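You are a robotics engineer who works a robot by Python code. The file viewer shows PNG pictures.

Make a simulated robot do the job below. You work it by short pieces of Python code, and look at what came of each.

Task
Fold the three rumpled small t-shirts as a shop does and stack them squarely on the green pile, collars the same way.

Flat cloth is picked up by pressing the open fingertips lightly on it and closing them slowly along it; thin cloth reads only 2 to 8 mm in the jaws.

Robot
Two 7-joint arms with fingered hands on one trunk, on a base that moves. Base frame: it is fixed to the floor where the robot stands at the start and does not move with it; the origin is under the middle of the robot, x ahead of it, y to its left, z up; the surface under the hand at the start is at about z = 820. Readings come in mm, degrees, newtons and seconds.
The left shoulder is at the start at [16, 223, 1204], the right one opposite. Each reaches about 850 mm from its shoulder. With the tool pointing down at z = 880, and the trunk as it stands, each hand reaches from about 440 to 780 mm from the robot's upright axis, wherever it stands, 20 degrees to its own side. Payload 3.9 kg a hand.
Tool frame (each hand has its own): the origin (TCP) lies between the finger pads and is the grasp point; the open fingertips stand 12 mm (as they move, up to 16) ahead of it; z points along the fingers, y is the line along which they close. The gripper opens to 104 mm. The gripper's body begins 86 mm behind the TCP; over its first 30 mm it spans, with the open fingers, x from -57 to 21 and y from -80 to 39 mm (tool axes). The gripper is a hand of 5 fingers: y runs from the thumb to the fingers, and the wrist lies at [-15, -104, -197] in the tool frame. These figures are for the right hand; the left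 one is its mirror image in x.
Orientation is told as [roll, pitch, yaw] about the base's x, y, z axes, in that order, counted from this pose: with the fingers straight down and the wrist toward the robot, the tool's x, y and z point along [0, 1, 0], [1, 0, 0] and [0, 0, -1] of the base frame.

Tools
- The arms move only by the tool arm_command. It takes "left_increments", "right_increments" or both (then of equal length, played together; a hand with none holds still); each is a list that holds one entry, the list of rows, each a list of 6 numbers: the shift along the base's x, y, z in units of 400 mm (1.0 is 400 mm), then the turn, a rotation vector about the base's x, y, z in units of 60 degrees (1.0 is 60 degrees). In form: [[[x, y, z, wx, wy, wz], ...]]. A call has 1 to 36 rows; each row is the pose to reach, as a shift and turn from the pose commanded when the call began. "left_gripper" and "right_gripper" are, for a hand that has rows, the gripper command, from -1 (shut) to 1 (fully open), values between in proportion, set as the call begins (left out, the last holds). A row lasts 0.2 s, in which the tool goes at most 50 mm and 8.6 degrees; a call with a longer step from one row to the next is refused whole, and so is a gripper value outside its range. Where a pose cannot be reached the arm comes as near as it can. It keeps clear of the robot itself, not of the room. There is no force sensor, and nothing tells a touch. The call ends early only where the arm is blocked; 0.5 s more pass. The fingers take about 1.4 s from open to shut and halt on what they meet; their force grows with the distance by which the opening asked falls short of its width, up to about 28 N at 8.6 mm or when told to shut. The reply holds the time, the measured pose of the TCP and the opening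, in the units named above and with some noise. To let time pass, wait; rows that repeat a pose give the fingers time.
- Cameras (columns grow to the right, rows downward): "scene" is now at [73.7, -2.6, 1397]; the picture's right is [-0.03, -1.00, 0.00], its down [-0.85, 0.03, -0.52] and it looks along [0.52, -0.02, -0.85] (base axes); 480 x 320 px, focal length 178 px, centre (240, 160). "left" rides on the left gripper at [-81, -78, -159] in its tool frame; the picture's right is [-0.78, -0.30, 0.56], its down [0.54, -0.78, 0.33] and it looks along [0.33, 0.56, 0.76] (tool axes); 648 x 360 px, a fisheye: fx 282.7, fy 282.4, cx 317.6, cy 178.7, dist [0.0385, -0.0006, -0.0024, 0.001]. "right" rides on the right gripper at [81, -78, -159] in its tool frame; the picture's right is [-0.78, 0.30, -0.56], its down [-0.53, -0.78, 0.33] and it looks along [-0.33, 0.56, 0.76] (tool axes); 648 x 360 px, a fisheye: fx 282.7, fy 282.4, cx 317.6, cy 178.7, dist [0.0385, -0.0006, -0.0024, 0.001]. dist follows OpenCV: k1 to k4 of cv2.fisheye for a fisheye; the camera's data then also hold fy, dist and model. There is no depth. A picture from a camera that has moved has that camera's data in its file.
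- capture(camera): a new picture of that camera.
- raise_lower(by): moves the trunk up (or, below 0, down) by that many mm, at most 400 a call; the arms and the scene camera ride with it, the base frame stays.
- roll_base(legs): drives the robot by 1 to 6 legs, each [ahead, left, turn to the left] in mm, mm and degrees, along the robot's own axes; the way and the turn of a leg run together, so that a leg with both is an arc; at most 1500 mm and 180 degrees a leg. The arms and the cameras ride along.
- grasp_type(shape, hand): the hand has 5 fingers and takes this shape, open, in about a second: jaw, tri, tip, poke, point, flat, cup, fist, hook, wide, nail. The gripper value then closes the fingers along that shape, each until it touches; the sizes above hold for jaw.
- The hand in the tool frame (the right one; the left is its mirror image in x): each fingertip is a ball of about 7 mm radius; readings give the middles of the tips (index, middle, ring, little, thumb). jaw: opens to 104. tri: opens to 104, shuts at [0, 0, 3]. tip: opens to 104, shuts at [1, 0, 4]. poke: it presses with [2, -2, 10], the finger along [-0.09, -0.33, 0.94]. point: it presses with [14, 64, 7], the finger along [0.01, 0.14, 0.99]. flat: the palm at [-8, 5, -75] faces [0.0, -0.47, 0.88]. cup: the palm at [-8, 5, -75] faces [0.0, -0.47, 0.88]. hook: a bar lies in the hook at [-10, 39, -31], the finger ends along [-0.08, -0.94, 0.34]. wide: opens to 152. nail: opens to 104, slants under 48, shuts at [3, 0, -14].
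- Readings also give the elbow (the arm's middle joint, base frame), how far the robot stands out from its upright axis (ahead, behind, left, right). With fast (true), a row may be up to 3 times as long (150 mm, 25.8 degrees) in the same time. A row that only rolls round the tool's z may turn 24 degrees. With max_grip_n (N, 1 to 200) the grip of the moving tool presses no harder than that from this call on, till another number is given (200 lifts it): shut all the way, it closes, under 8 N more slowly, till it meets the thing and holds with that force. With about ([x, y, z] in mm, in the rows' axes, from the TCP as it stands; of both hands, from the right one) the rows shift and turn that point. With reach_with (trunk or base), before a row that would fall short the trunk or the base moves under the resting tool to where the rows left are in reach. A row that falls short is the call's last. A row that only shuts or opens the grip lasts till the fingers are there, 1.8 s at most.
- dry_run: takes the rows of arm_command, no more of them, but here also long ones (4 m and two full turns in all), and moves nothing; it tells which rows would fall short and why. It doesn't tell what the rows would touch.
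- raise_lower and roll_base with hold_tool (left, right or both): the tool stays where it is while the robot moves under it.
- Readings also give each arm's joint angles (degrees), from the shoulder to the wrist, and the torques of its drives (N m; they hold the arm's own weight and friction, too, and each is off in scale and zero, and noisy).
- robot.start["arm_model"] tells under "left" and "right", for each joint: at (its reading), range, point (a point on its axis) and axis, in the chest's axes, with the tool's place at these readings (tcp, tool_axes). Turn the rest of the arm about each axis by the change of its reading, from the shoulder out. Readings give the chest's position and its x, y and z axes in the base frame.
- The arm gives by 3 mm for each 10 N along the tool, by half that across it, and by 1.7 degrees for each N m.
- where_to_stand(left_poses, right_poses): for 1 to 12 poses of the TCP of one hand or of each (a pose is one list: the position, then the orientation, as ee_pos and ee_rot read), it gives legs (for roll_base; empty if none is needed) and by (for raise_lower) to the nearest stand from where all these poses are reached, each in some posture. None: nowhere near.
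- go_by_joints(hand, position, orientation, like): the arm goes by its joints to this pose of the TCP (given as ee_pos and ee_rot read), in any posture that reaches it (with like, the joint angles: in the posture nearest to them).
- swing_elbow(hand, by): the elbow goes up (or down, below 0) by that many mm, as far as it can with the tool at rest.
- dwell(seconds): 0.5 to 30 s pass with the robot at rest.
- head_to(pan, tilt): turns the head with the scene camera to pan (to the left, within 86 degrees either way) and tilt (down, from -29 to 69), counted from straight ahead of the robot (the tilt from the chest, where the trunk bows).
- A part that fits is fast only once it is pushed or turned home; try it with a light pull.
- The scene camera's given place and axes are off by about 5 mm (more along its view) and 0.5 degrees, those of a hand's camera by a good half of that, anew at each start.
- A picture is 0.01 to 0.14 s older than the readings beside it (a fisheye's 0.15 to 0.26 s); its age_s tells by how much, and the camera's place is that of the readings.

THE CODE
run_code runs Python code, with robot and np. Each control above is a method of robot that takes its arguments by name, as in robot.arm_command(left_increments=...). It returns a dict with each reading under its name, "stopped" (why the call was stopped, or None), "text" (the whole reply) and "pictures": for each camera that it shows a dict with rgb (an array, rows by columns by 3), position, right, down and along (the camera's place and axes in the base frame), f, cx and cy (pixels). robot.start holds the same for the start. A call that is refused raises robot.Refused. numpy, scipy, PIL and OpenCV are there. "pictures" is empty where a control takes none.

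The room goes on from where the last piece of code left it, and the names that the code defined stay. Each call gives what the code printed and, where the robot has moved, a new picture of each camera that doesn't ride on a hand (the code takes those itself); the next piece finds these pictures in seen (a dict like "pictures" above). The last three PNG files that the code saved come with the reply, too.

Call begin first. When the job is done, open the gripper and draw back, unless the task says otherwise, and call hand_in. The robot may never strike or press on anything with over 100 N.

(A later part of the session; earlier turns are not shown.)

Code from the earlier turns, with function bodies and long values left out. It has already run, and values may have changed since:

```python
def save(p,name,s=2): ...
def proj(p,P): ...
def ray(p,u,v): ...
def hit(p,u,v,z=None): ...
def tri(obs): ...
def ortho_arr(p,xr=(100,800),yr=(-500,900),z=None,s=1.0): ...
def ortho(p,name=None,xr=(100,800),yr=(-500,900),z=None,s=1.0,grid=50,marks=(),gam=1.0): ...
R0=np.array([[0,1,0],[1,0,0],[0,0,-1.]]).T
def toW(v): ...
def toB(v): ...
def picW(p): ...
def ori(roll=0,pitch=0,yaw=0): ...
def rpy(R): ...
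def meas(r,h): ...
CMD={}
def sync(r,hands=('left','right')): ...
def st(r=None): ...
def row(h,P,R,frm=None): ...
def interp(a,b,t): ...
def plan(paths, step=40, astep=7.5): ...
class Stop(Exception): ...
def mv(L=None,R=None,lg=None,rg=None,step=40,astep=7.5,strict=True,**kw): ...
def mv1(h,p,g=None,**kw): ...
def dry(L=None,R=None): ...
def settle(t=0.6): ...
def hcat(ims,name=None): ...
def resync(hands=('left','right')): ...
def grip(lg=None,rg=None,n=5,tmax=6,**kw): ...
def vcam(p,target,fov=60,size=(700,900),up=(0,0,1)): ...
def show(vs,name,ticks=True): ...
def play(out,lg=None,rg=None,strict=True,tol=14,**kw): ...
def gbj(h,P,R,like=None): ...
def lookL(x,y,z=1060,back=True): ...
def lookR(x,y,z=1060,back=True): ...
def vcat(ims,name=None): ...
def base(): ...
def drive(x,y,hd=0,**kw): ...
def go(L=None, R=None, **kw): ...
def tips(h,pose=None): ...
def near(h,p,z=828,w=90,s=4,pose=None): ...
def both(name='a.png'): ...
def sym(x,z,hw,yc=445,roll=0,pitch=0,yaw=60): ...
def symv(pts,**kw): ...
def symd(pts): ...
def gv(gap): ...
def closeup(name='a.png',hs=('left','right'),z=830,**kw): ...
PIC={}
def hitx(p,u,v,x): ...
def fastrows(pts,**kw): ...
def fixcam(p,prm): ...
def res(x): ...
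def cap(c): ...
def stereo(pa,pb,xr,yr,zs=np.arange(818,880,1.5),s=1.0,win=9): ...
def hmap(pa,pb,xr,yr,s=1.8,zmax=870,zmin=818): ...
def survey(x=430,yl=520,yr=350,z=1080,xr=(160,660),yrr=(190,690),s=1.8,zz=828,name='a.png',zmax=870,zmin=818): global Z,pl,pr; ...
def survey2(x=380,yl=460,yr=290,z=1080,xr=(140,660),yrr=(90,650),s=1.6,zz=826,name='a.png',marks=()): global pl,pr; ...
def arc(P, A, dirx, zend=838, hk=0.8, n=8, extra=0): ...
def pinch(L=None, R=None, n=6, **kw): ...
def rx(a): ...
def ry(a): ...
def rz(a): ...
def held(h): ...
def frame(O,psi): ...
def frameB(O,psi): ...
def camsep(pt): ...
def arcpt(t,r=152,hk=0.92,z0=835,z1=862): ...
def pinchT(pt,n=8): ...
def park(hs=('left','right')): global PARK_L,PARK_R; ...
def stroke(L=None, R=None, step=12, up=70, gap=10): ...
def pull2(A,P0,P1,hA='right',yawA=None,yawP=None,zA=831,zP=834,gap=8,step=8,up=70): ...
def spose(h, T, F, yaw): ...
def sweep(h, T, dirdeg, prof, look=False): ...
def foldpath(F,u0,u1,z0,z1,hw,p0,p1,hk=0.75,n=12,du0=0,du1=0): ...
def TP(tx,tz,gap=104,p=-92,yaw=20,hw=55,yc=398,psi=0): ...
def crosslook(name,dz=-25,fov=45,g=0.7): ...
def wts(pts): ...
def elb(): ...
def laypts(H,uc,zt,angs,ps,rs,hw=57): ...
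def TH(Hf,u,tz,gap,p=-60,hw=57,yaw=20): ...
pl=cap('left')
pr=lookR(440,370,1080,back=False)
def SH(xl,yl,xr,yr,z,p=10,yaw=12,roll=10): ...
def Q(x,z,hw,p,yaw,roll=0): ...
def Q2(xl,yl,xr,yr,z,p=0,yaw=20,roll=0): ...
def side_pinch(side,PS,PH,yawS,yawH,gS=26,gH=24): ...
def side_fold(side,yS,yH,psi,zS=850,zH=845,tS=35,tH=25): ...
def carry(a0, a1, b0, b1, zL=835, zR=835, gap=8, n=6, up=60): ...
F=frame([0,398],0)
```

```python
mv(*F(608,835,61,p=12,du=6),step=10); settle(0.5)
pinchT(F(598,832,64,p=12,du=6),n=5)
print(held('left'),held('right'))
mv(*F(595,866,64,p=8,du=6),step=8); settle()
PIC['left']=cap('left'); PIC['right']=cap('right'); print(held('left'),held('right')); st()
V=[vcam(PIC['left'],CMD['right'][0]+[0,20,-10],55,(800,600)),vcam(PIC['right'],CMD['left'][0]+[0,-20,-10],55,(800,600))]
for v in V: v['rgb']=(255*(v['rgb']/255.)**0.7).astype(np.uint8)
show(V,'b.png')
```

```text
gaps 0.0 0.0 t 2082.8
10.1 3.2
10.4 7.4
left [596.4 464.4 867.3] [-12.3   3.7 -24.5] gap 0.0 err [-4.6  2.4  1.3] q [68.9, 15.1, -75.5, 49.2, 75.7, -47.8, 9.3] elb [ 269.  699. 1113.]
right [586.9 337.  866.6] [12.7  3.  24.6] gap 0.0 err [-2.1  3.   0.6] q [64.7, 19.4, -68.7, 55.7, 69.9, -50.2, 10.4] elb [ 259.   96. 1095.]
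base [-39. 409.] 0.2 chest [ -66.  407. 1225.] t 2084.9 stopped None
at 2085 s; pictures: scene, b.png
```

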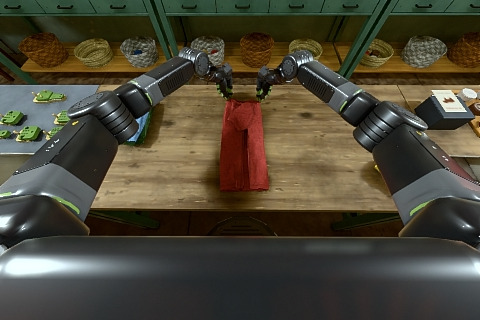

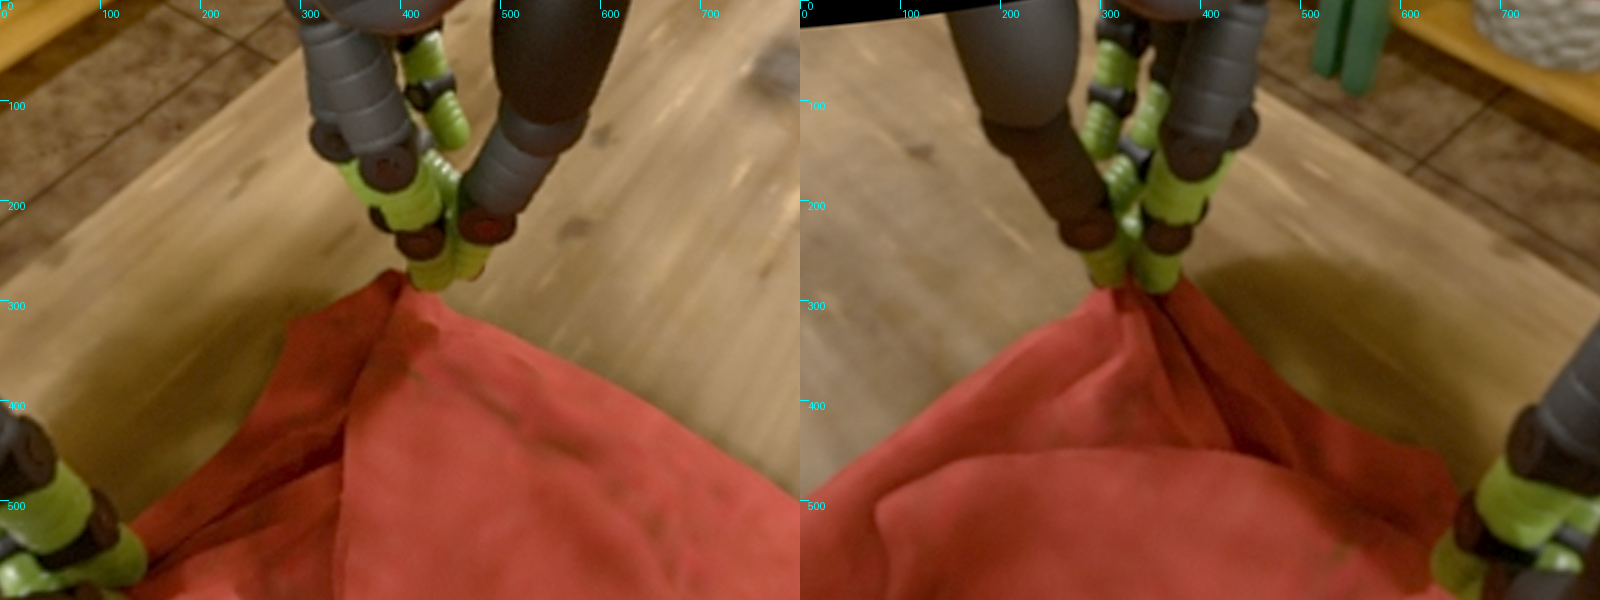

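```python
mv(L=F(600,838,64,p=12,du=6)[0],R=F(600,870,62,p=12,du=6)[1],rg=gv(46),step=8); grip(rg=gv(46))
closeup('a.png',hs=('right',),z=828,w=110,s=4)
```

```text
gaps 0.0 44.7 t 2089.7
at 2090 s; pictures: scene, a.png
```

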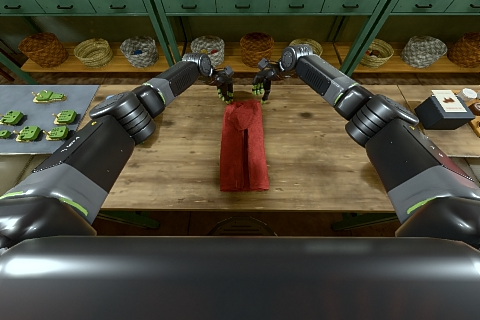

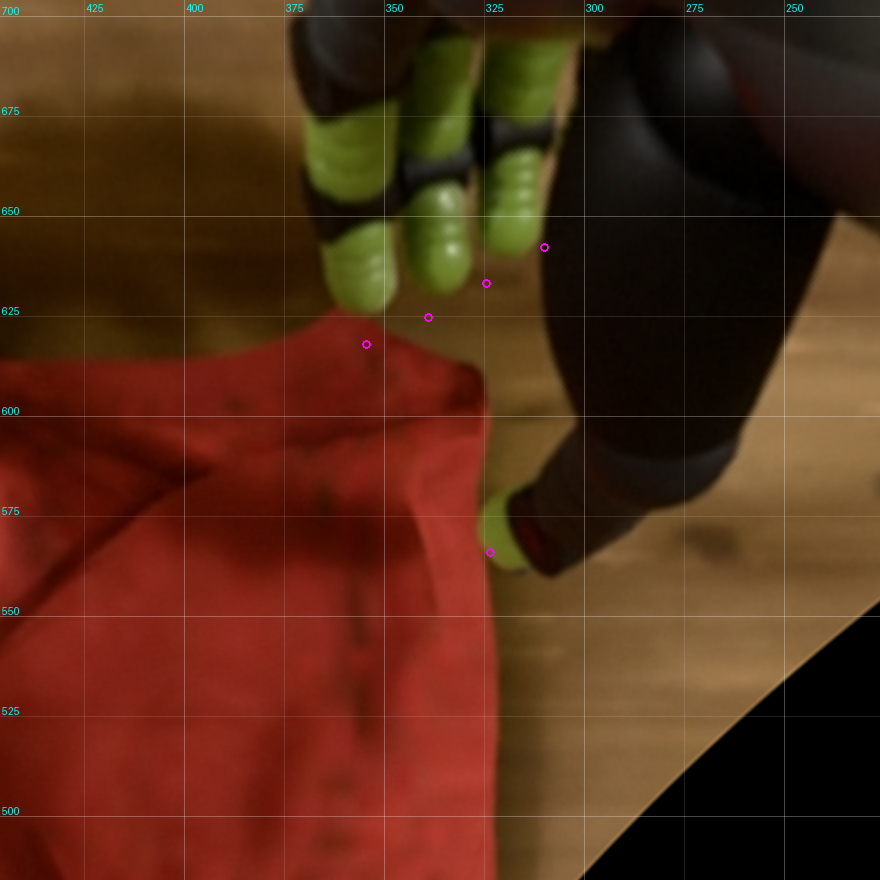

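```python
q=lambda u,z,p=8: F(u,z,50,p=p,yaw=18)[1]
print(camsep((CMD['left'],q(594,870))))
mv(R=q(594,870),rg=gv(42)); go(R=q(594,868))
mv(R=q(594,833),step=10); settle(0.5)
pinchT((None,q(586,831)),n=5); print(held('left'),held('right'))
mv(L=F(595,866,64,p=8,du=6)[0],R=F(586,866,53,p=8,yaw=20)[1],step=8); settle()
PIC['left']=cap('left'); PIC['right']=cap('right'); print(held('left'),held('right')); st()
V=[vcam(PIC['left'],CMD['right'][0]+[0,20,-10],55,(800,600)),vcam(PIC['right'],CMD['left'][0]+[0,-20,-10],55,(800,600))]
for v in V: v['rgb']=(255*(v['rgb']/255.)**0.7).astype(np.uint8)
show(V,'b.png')
```

```text
84
gaps 0.0 0.0 t 2097.2
10.4 14.7
10.4 14.7
left [597.7 462.6 868.3] [-12.6   3.3 -24.3] gap 0.0 err [-3.3  0.6  2.3] q [68.7, 15.2, -74.6, 49.6, 74.9, -48.0, 9.9] elb [ 271.  699. 1110.]
right [586.1 345.5 866.8] [11.6  4.2 19.4] gap 0.0 err [0.1 0.5 0.8] q [66.0, 18.8, -71.6, 57.8, 64.6, -51.1, 21.7] elb [ 266.  102. 1096.]
base [-39. 409.] 0.2 chest [ -64.  407. 1223.] t 2099.3 stopped None
at 2099 s; pictures: scene, b.png
```

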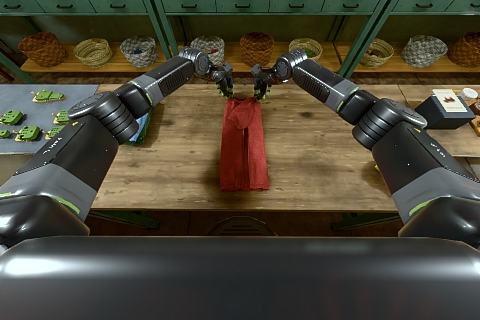

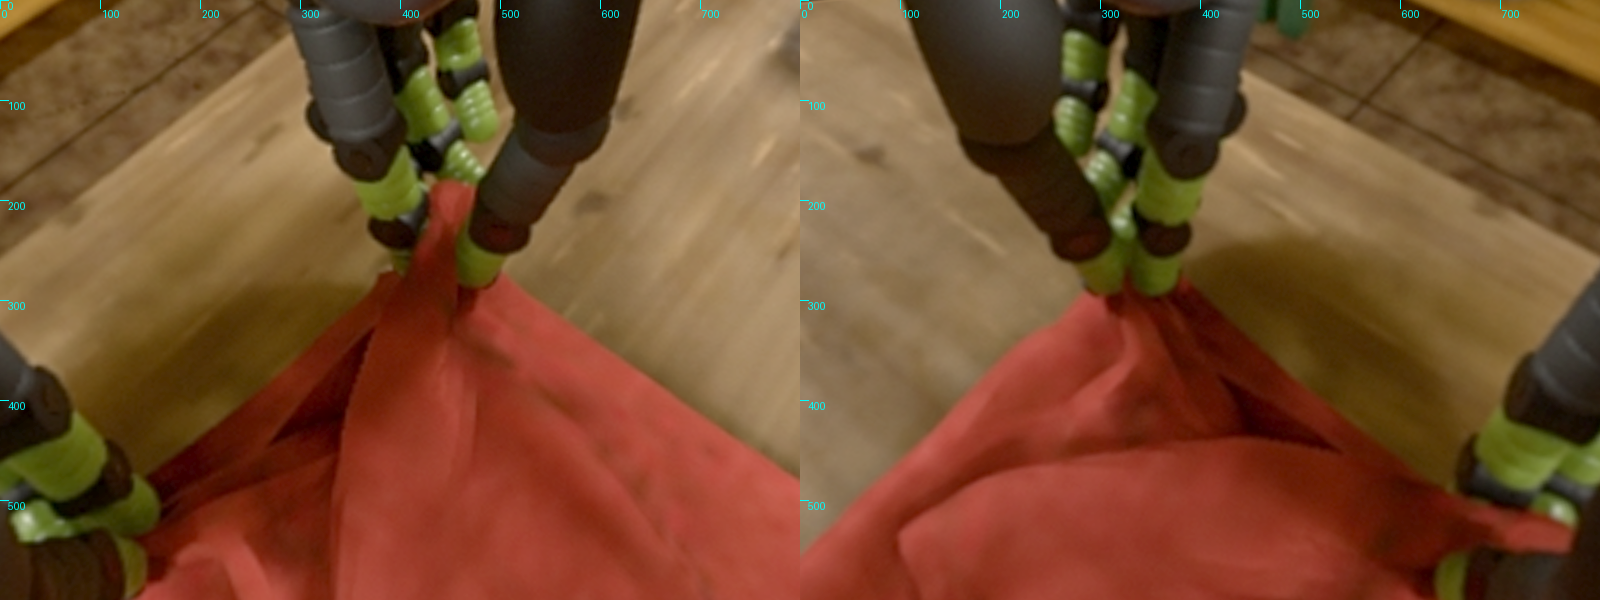

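```python
F=frame([0,402],0)
def FP(u,z,hw,p,du): 
    return (F(u,z,hw,p=p,du=du,yaw=25)[0],F(u,z,hw,p=p,du=du,yaw=21)[1])
pts=[]; c=412; r_=181
ts=np.linspace(0,np.pi,13)[1:]
for t in ts:
    k=t/np.pi; pts.append(FP(c+r_*np.cos(t),850+14*k+0.72*r_*np.sin(t),59.5,8-53*k,7-12*k))
print([camsep(p) for p in pts],[np.round(p[0][0]) for p in pts])
symv(pts[:5],step=35)
drive(-135,405,0); resync(); st()
symd(pts[6:]); symv(pts[6:],step=35); settle(0.8)
print(held('left'),held('right')); st()
PIC['left']=cap('left'); PIC['right']=cap('right')
V=[vcam(PIC['left'],CMD['right'][0]+[20,20,-10],60,(800,600)),vcam(PIC['right'],CMD['left'][0]+[20,-20,-10],60,(800,600))]
for v in V: v['rgb']=(255*(v['rgb']/255.)**0.7).astype(np.uint8)
show(V,'b.png')
p=cap('scene'); ortho(p,'c.png',xr=(100,560),yr=(200,600),z=835,s=1.8)
```

```text
[88, 88, 88, 88, 87, 87, 88, 88, 88, 88, 88, 88] [array([593., 462., 885.]), array([574., 462., 917.]), array([544., 462., 946.]), array([506., 462., 968.]), array([461., 462., 982.]), array([413., 462., 987.]), array([365., 462., 984.]), array([321., 462., 972.]), array([282., 462., 953.]), array([252., 462., 927.]), array([233., 462., 897.]), array([226., 462., 864.])]
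base [-1.360e+02  4.031e+02  2.000e-01]
left [360.3 459.4 984. ] [ -3.  -16.9 -25.5] gap 0.0 err [0. 0. 0.] q [65.5, 40.9, -75.5, 115.5, 31.6, -57.8, 56.3] elb [ 113.  826. 1122.]
right [359.8 338.  982.7] [  4.3 -16.9  21.1] gap 0.0 err [0. 0. 0.] q [59.7, 41.2, -69.1, 117.3, 28.8, -62.2, 57.1] elb [ 104.  -22. 1098.]
base [-136.  403.] 0.1 chest [-163.  404. 1224.] t 2104.4 stopped None
['every row is in reach']
10.4 13.3
left [226.4 461.3 863.7] [ 15.2 -44.1 -35.2] gap 0.0 err [ 0.4 -0.2 -0.3] q [24.8, 44.4, -85.2, 121.9, -58.9, -57.2, 85.4] elb [-20. 843. 996.]
right [237.2 340.4 862.7] [-11.4 -44.7  29.5] gap 0.0 err [ 1.2 -2.1 -1.3] q [20.8, 43.6, -79.6, 121.1, -58.7, -56.4, 86.5] elb [-32. -29. 989.]
base [-136.  403.] 0.1 chest [-164.  404. 1223.] t 2108.5 stopped None
at 2109 s; pictures: scene, b.png, c.png
```

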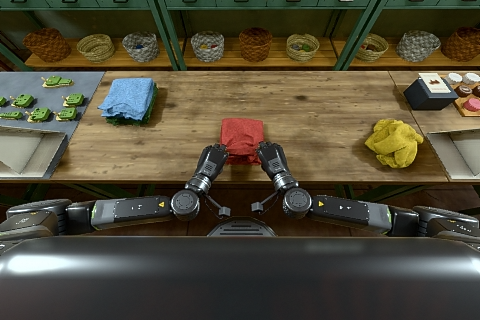

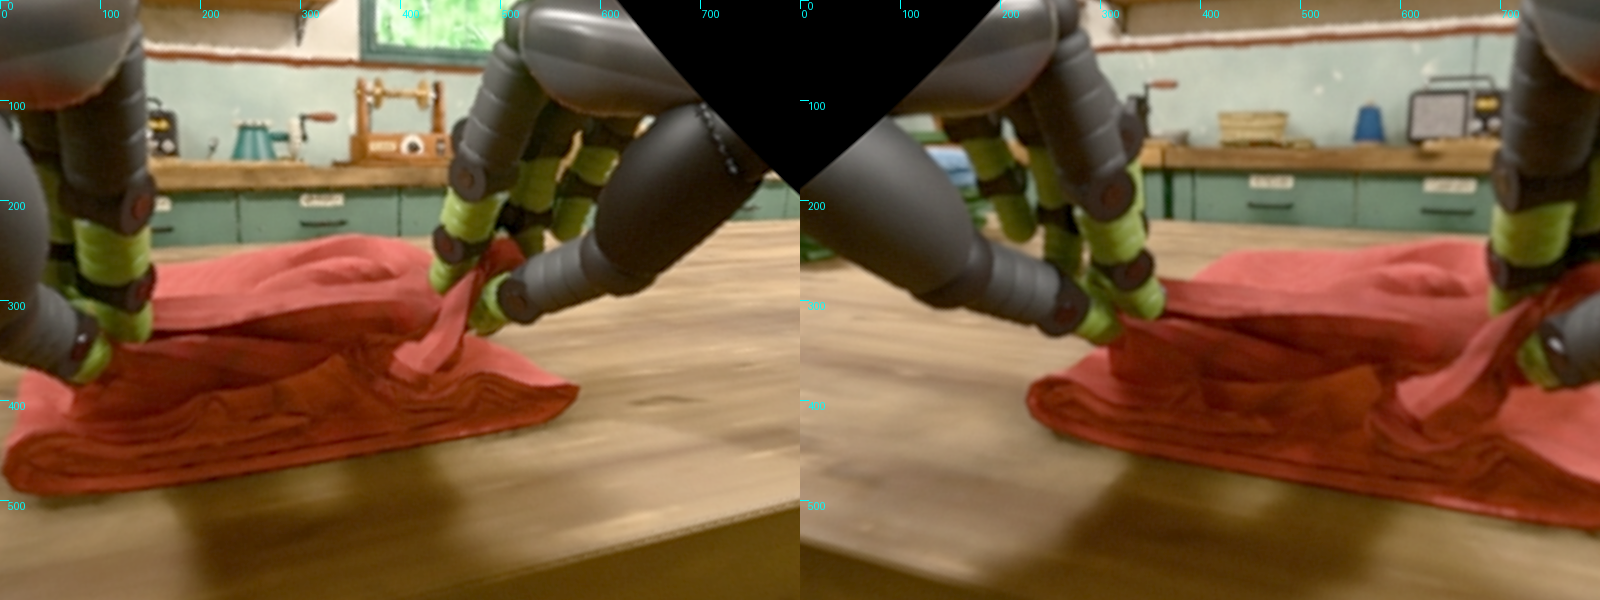

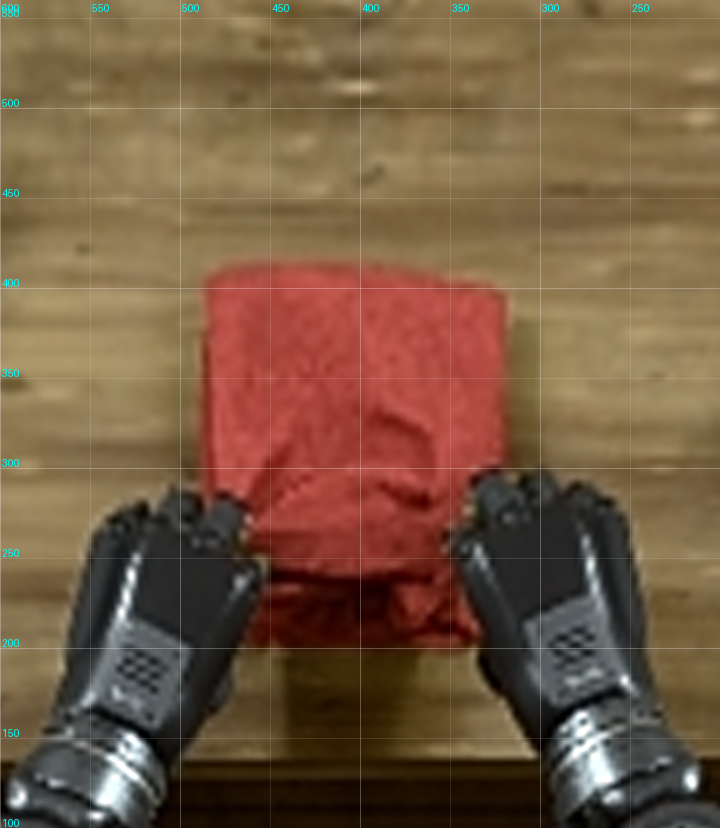

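```python
symv([FP(234,858,60,-45,-8)],step=6)
mv(*FP(232,862,60,-45,-8),lg=gv(16),rg=gv(18)); settle(0.5); grip(gv(18),gv(20),n=2)
symv([FP(208,862,61,-45,-6),FP(182,870,63,-45,-4),FP(185,905,68,-42,0)],step=8)
PIC['left']=cap('left'); PIC['right']=cap('right')
V=[vcam(PIC['left'],[250,400,835],60,(800,600)),vcam(PIC['right'],[250,400,835],60,(800,600))]
for v in V: v['rgb']=(255*(v['rgb']/255.)**0.7).astype(np.uint8)
show(V,'b.png')
symv([FP(260,940,90,-35,0),FP(340,970,130,-15,0)])
park()
survey(x=330,yl=480,yr=320,z=1060,xr=(140,460),yrr=(270,540),s=2.6,zz=838,zmax=880)
```

```text
gaps 19.1 21.2 t 2112.2
at 2128 s; pictures: scene, b.png, a.png
```

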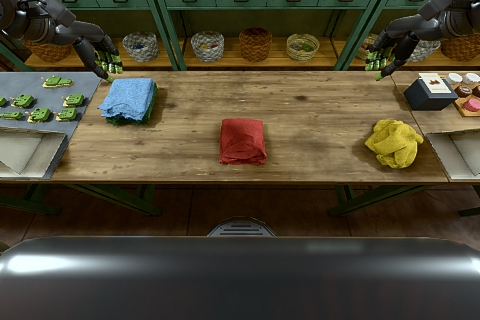

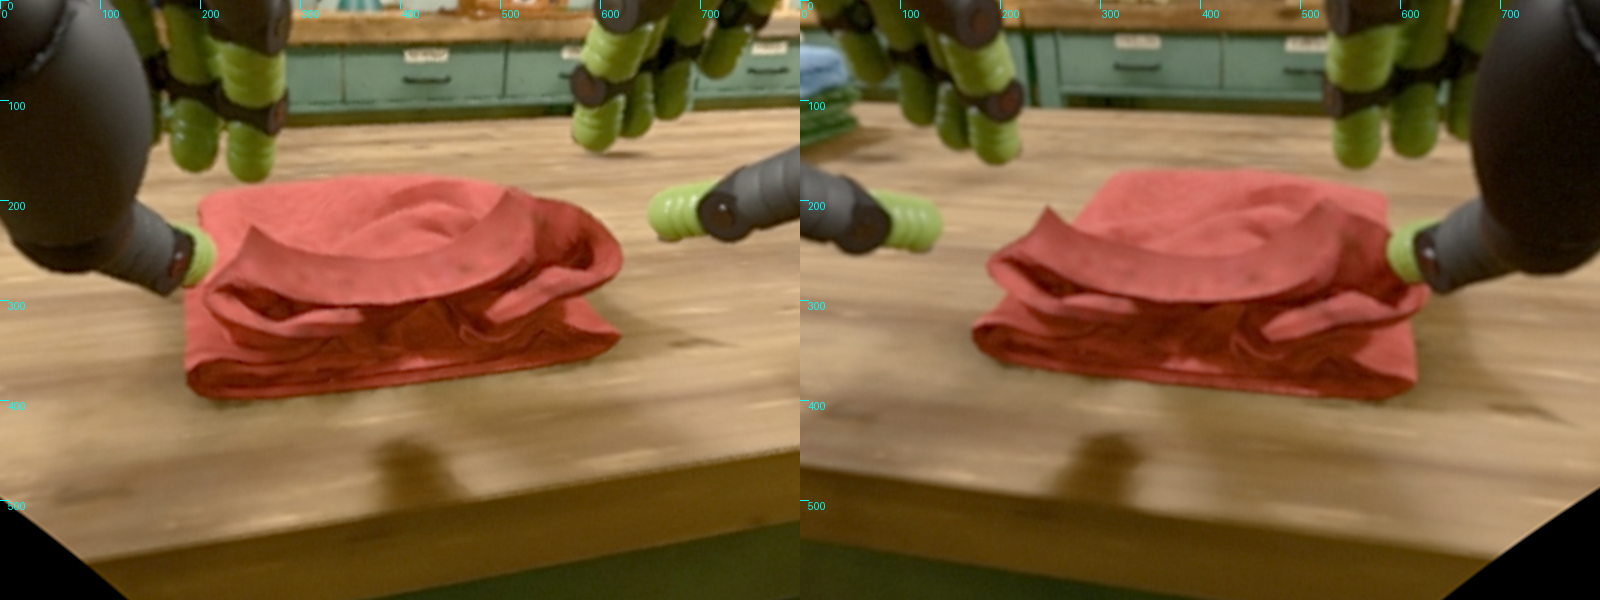

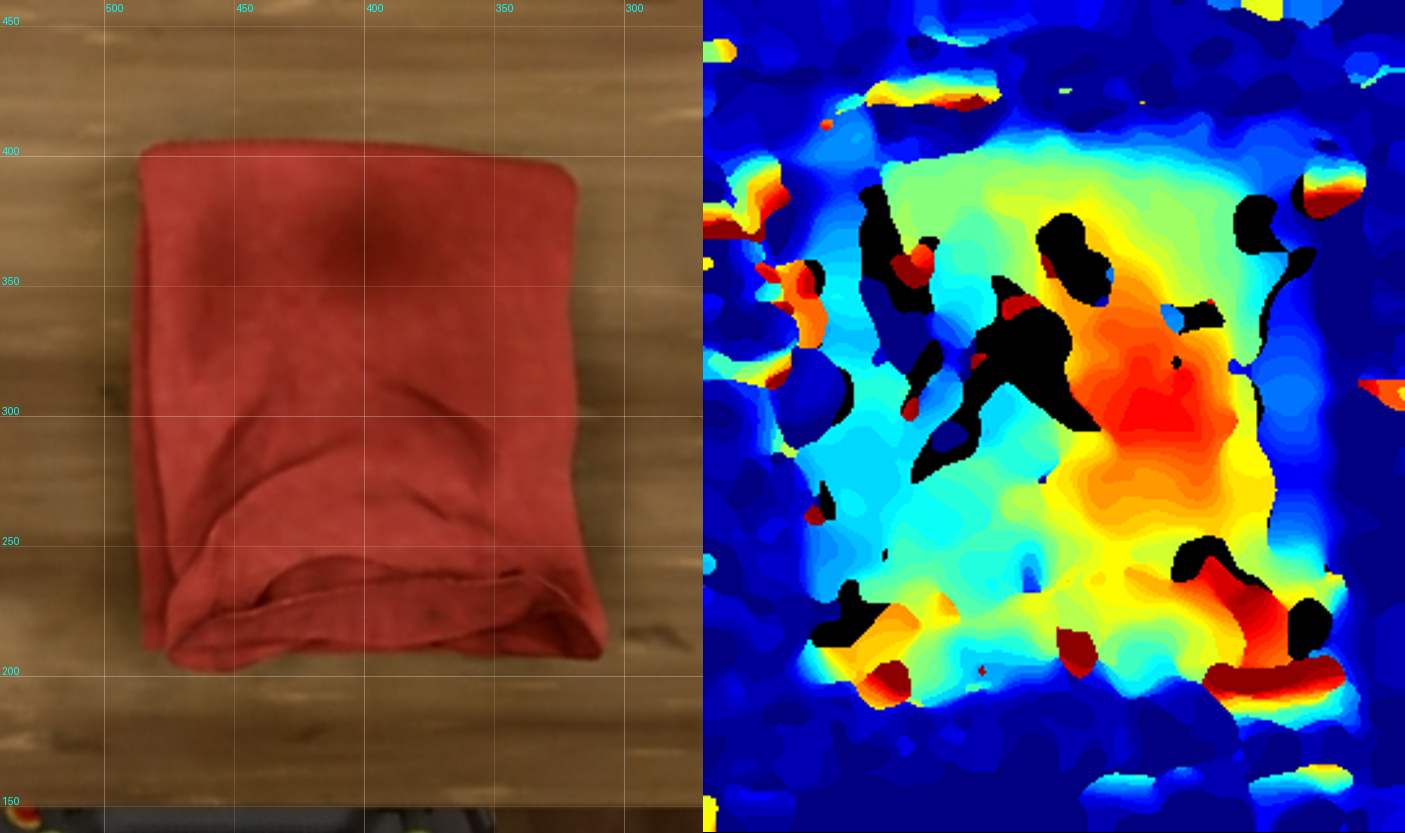

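```python
def sideview(T,name,dy=200,z=880,p=-50,yaw=75,fov=50,h='right',back=True):
    sg=1 if h=='right' else -1
    Rr=rz(sg*yaw)@ry(p)@R0; P=np.array([T[0]+60,T[1]-sg*dy,z])
    mv1(h,[(P+[0,0,120],rz(sg*yaw*0.7)@ry(p*0.5)@R0),(P,Rr)],strict=False); settle(); a=cap(h); print(a['position'].round())
    mv1(h,(P+[0,0,120],rz(sg*yaw*0.7)@ry(p*0.5)@R0),strict=False)
    if back: park((h,))
    v=vcam(a,T,fov,(1200,500)); v['rgb']=(255*(v['rgb']/255.)**0.7).astype(np.uint8)
    if name: show([v],name)
    return v
v=sideview([300,400,840],'a.png',dy=150,z=875,p=-48,yaw=80)
print(hit(v,600,250,840))
```

```text
[248.  92. 922.]
[300. 400. 840.]
at 2136 s; pictures: scene, a.png
```

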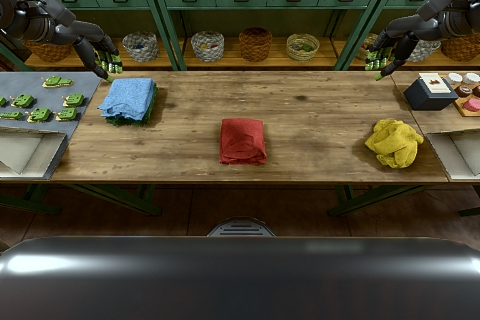

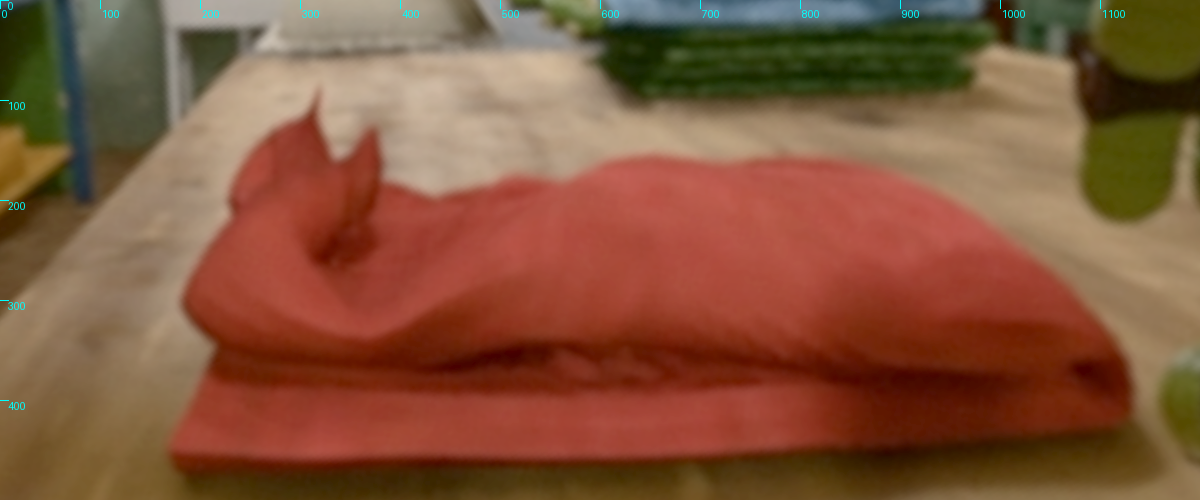

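```python
F=frame([0,398],0)
mv(L=([340,530,970],F(0,0,0,p=-15)[0][1]),R=([340,270,970],F(0,0,0,p=-15)[1][1]),lg=gv(46),rg=gv(46))
symv([F(230,930,70,p=-35),F(195,885,62,p=-35,du=-4)]); go(*F(195,870,62,p=-35,du=-4))
symv([F(200,862,62,p=-35,du=-4),F(222,862,62,p=-35,du=-4)],step=8)
pinchT(F(226,858,62,p=-35,du=-4),n=4); print(held('left'),held('right'))
mv(*F(232,895,62,p=-35,du=-4),step=10); settle()
PIC['left']=cap('left'); PIC['right']=cap('right'); print(held('left'),held('right'))
V=[vcam(PIC['left'],[270,390,855],60,(800,600)),vcam(PIC['right'],[270,410,855],60,(800,600))]
for v in V: v['rgb']=(255*(v['rgb']/255.)**0.6).astype(np.uint8)
show(V,'b.png')
```

```text
gaps 0.0 0.0 t 2146.9
12.7 12.8
12.4 12.8
at 2149 s; pictures: scene, b.png
```

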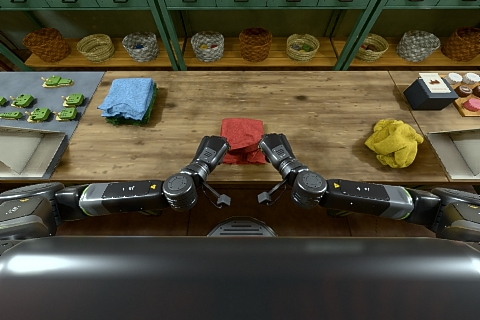

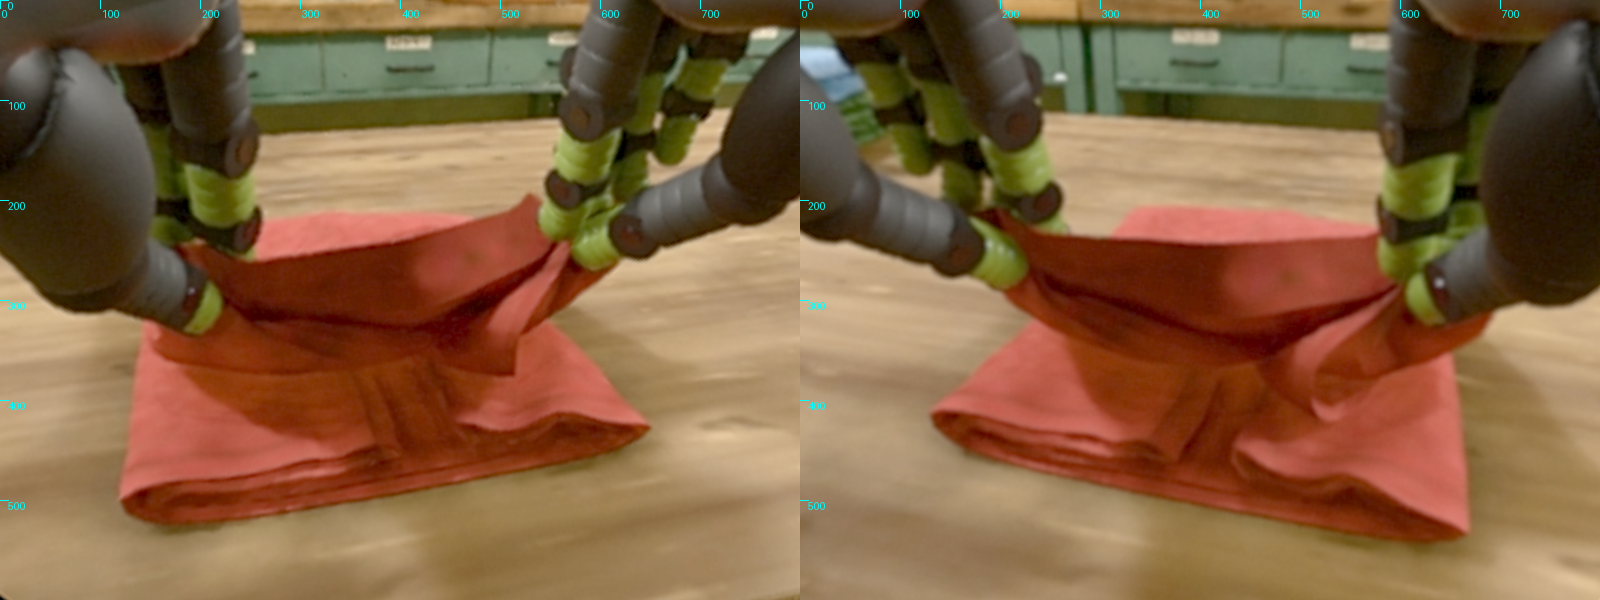

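```python
symv([F(270,950,62,p=-35,du=-2),F(330,1000,62,p=-35,du=0),F(400,1015,62,p=-35,du=0)],step=20); settle(0.8)
PIC['left']=cap('left'); PIC['right']=cap('right')
V=[vcam(PIC[h],[400,400,920],70,(800,800)) for h in ('left','right')]
for v in V: v['rgb']=(255*(v['rgb']/255.)**0.6).astype(np.uint8)
show(V,'b.png')
```

```text
at 2153 s; pictures: scene, b.png
```

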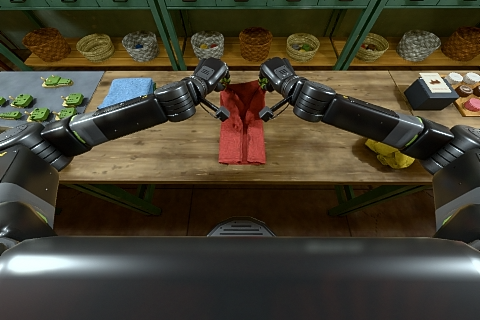

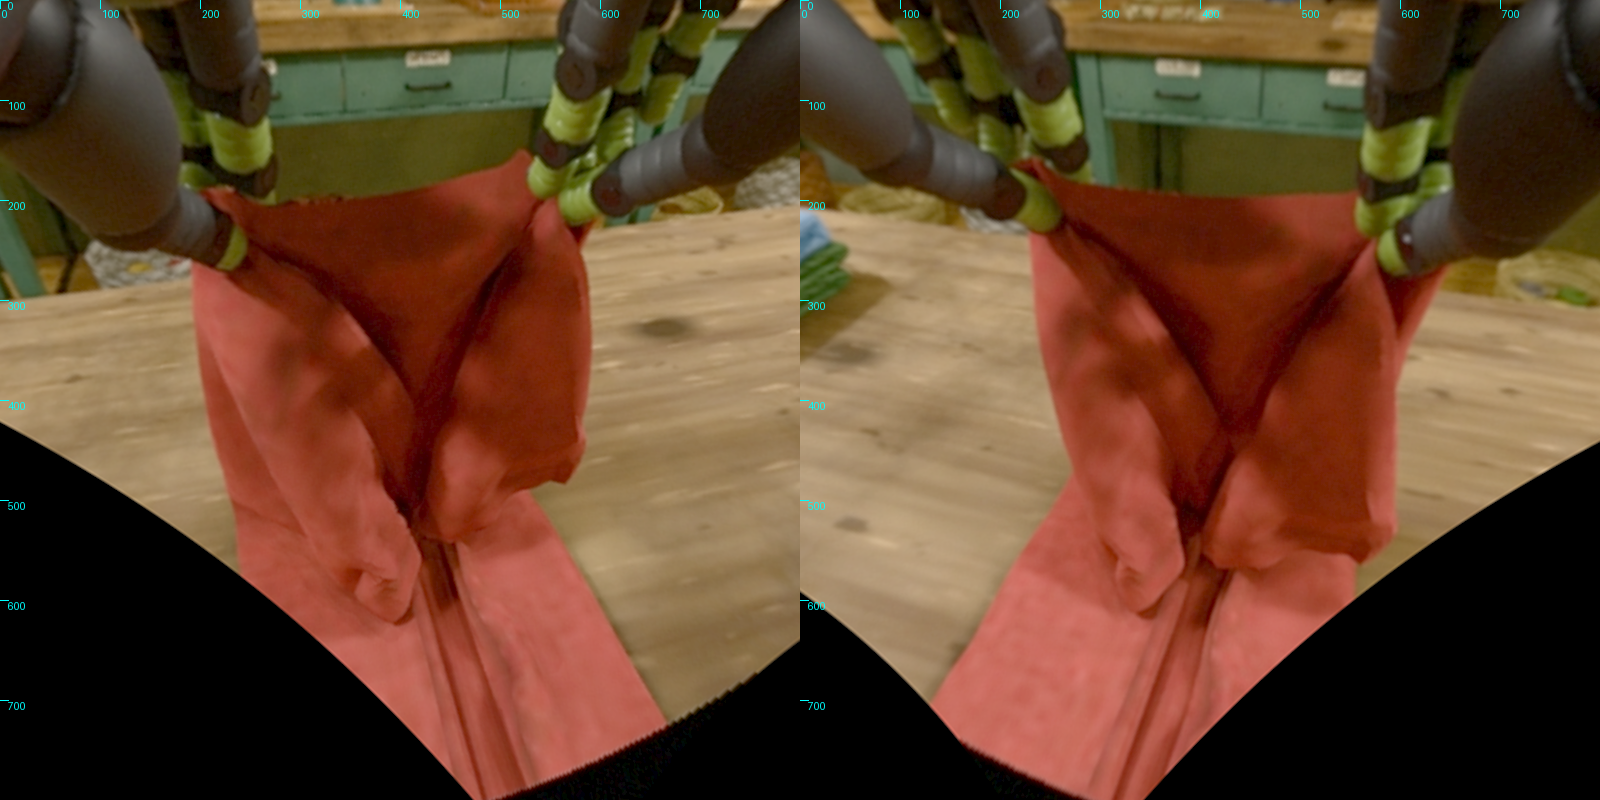

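```python
symv([F(402,985,62,p=-25)],step=15)
drive(-45,402,0); resync(); st()
symv([F(540,935,62,p=-5),F(580,880,62,p=8,du=3),F(600,842,62,p=12,du=5)],step=18); settle(0.5)
grip(gv(30),gv(30))
symv([F(605,900,70,p=5),F(560,980,140,p=0)],step=15)
park()
survey2(x=400,yl=480,yr=320,xr=(140,700),yrr=(260,540),s=1.8,zz=830)
```

```text
base [-4.620e+01  4.012e+02  3.000e-01]
left [494.8 458.1 984.3] [  2.3 -26.5 -27.5] gap 0.0 err [0. 0. 0.] q [63.9, 40.0, -77.2, 111.0, 17.4, -50.2, 59.1] elb [ 207.  822. 1110.]
right [495.1 339.  983.6] [ -2.4 -26.9  28.3] gap 0.0 err [0. 0. 0.] q [62.3, 42.1, -75.5, 111.6, 17.8, -48.6, 57.5] elb [ 200.  -25. 1106.]
base [-46. 401.] 0.3 chest [ -70.  402. 1224.] t 2157.2 stopped None
gaps 31.4 31.5 t 2163.6
at 2177 s; pictures: scene, a.png
```

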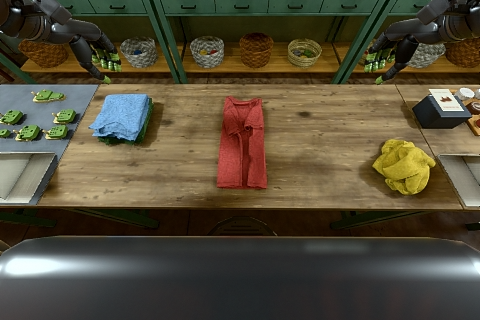

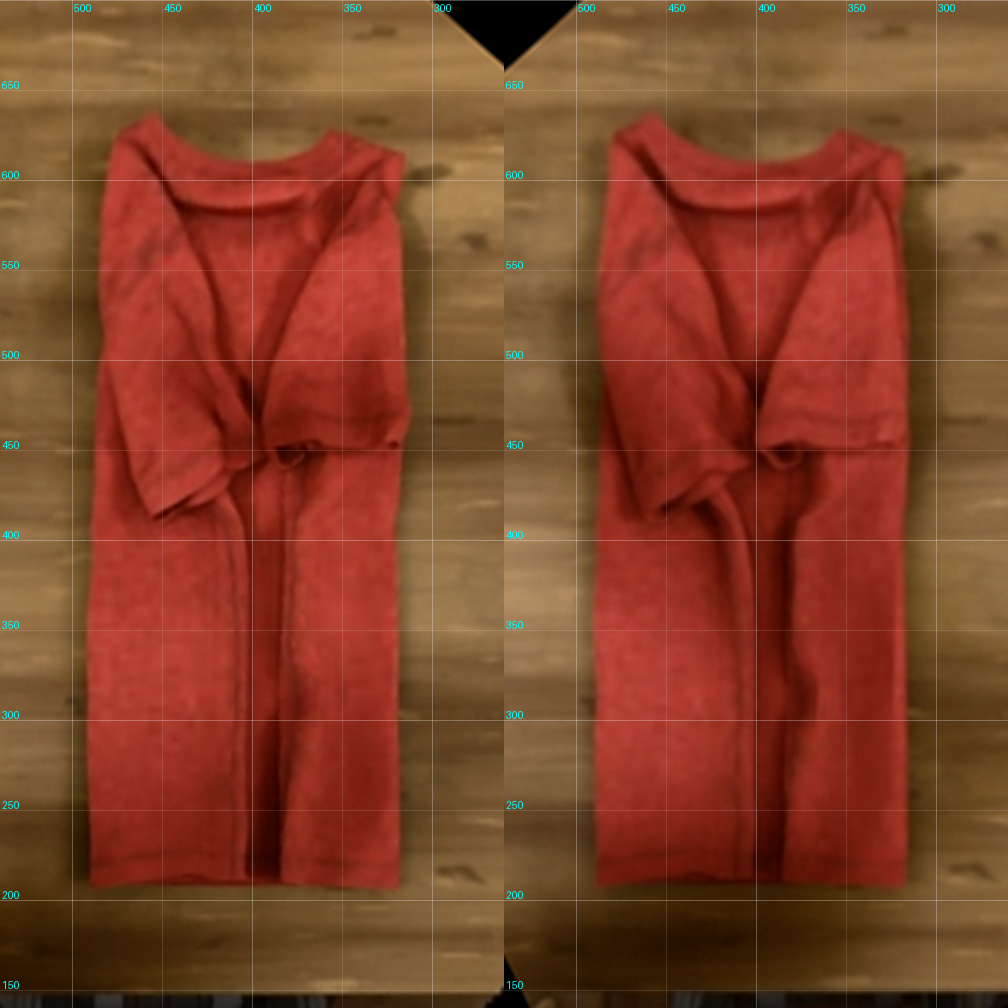

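```python
im,Z=hmap(pl,pr,(380,660),(290,520),s=2.4,zmax=870)
hcat([ortho(pl,None,xr=(380,660),yr=(290,520),z=835,s=2.4,gam=0.7),im],'b.png')
v=sideview([480,400,835],'a.png',dy=190,z=880,p=-45,yaw=70)
```

```text
[404.  73. 937.]
at 2185 s; pictures: scene, b.png, a.png
```

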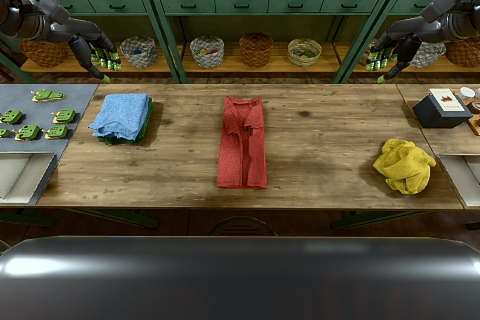

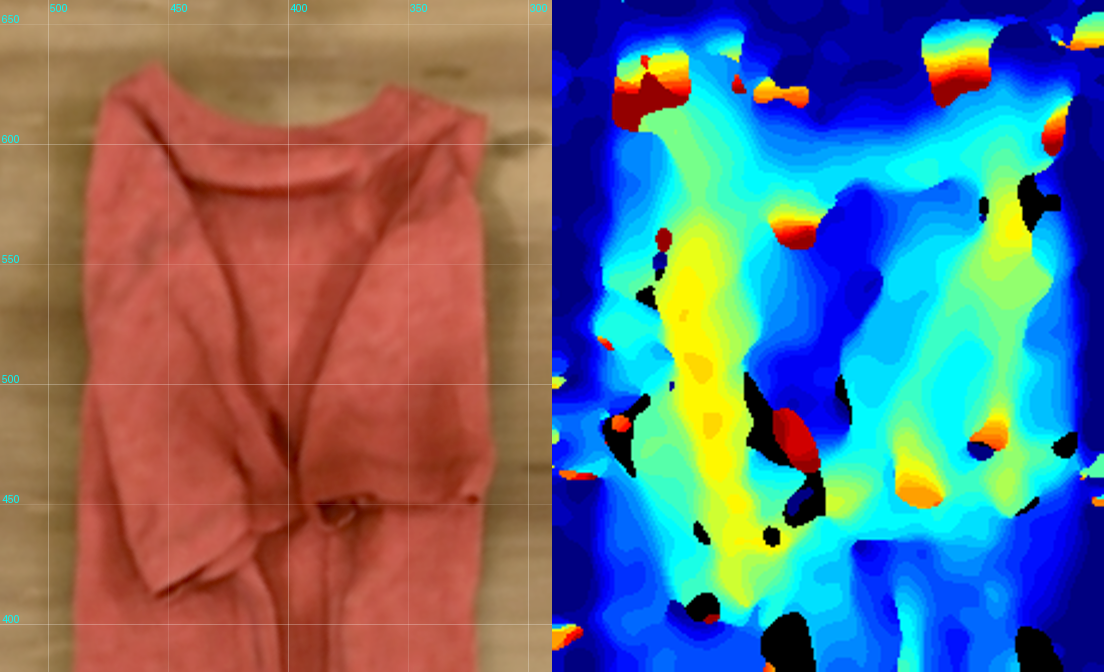

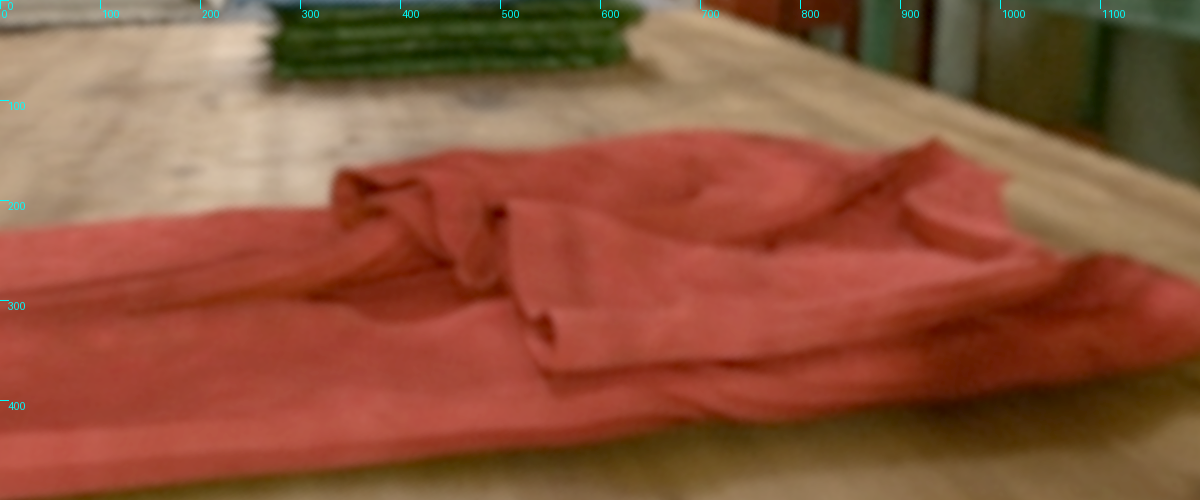

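```python
F=frame([0,401],0)
def FP(u,z,hw,p,du): return F(u,z,hw,p=p,du=du,yaw=21)
print(camsep(FP(600,870,57,8,4)))
mv(L=([520,570,980],ori(0,5,-25)),R=([520,230,980],ori(0,5,25)),lg=gv(40),rg=gv(40))
go(*FP(603,875,57,9,4)); closeup('a.png',z=830,w=110,s=3.6)
mv(*FP(603,834,57,9,4),step=10); settle(0.5)
pinchT(FP(594,831.5,59,9,4),n=5)
print(held('left'),held('right'))
mv(*FP(585,866,59,5,4),step=8); settle()
PIC['left']=cap('left'); PIC['right']=cap('right'); print(held('left'),held('right'))
V=[vcam(PIC['left'],CMD['right'][0]+[0,20,-10],55,(800,600)),vcam(PIC['right'],CMD['left'][0]+[0,-20,-10],55,(800,600))]
for v in V: v['rgb']=(255*(v['rgb']/255.)**0.7).astype(np.uint8)
show(V,'b.png')
```

```text
76
gaps 0.0 0.2 t 2195.8
15.1 14.5
14.3 1.7
at 2198 s; pictures: scene, a.png, b.png
```

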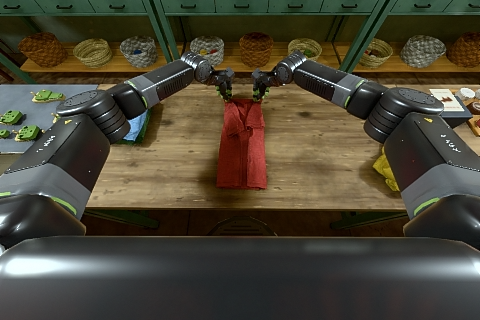

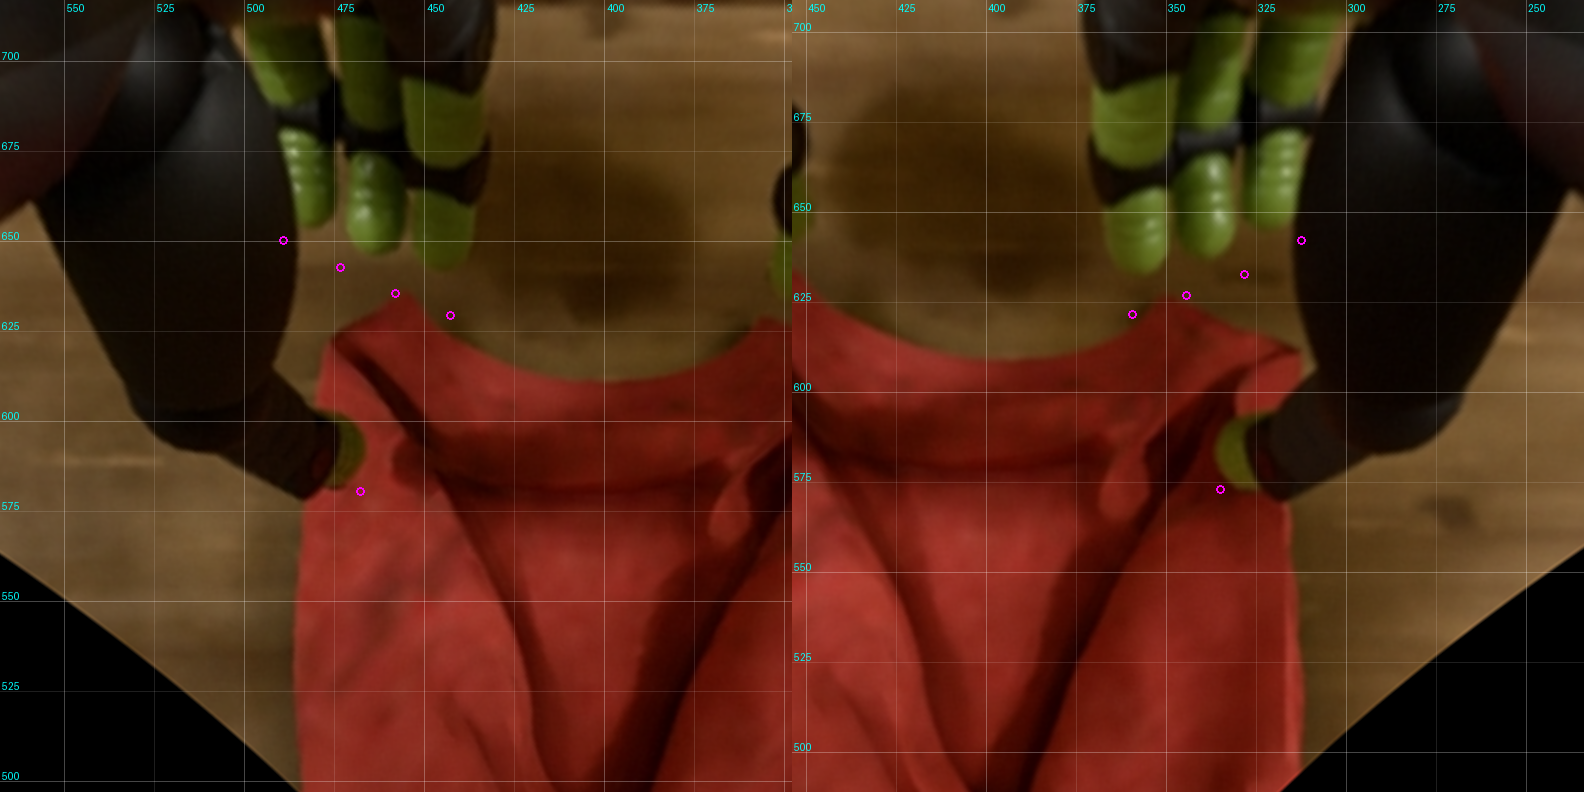

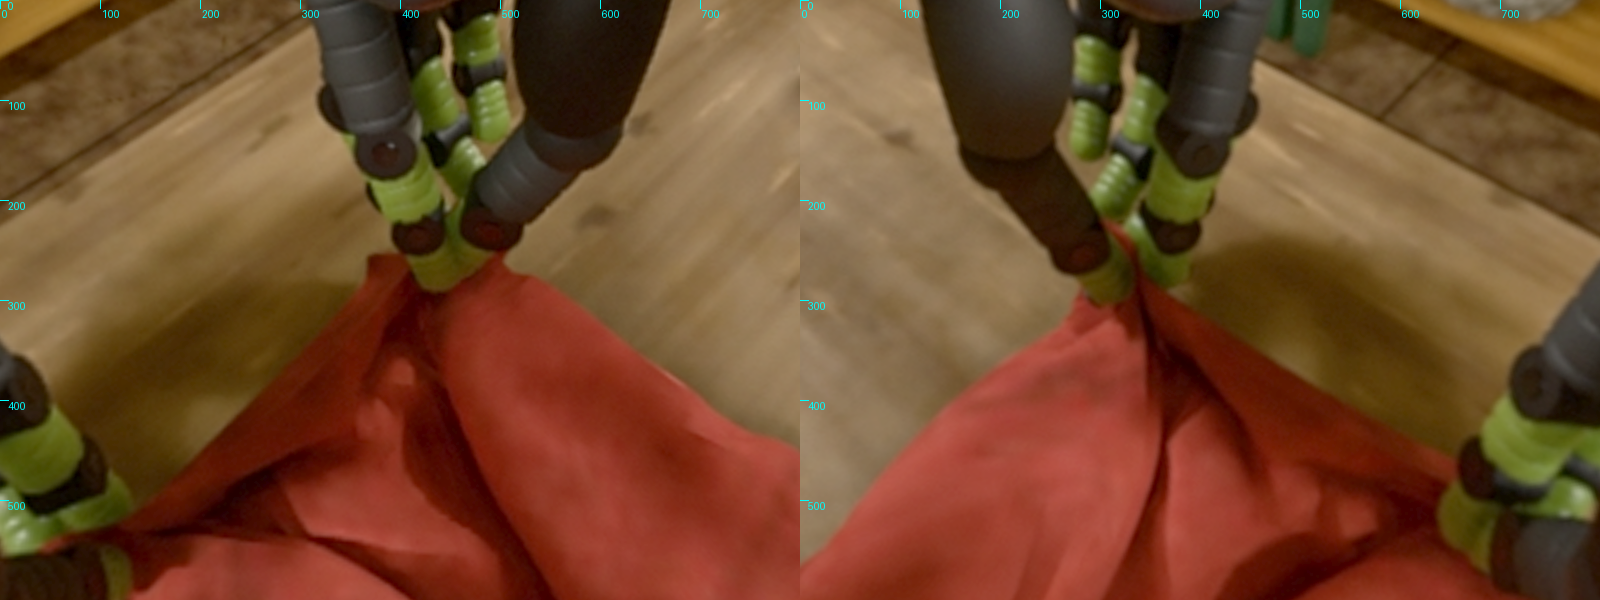

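```python
mv(L=FP(594,838,59,9,4)[0],R=FP(598,875,57,9,4)[1],rg=gv(52),step=8); grip(rg=gv(52))
closeup('a.png',hs=('right',),z=832,w=110,s=4)
```

```text
gaps 0.0 51.6 t 2201.2
at 2202 s; pictures: scene, a.png
```

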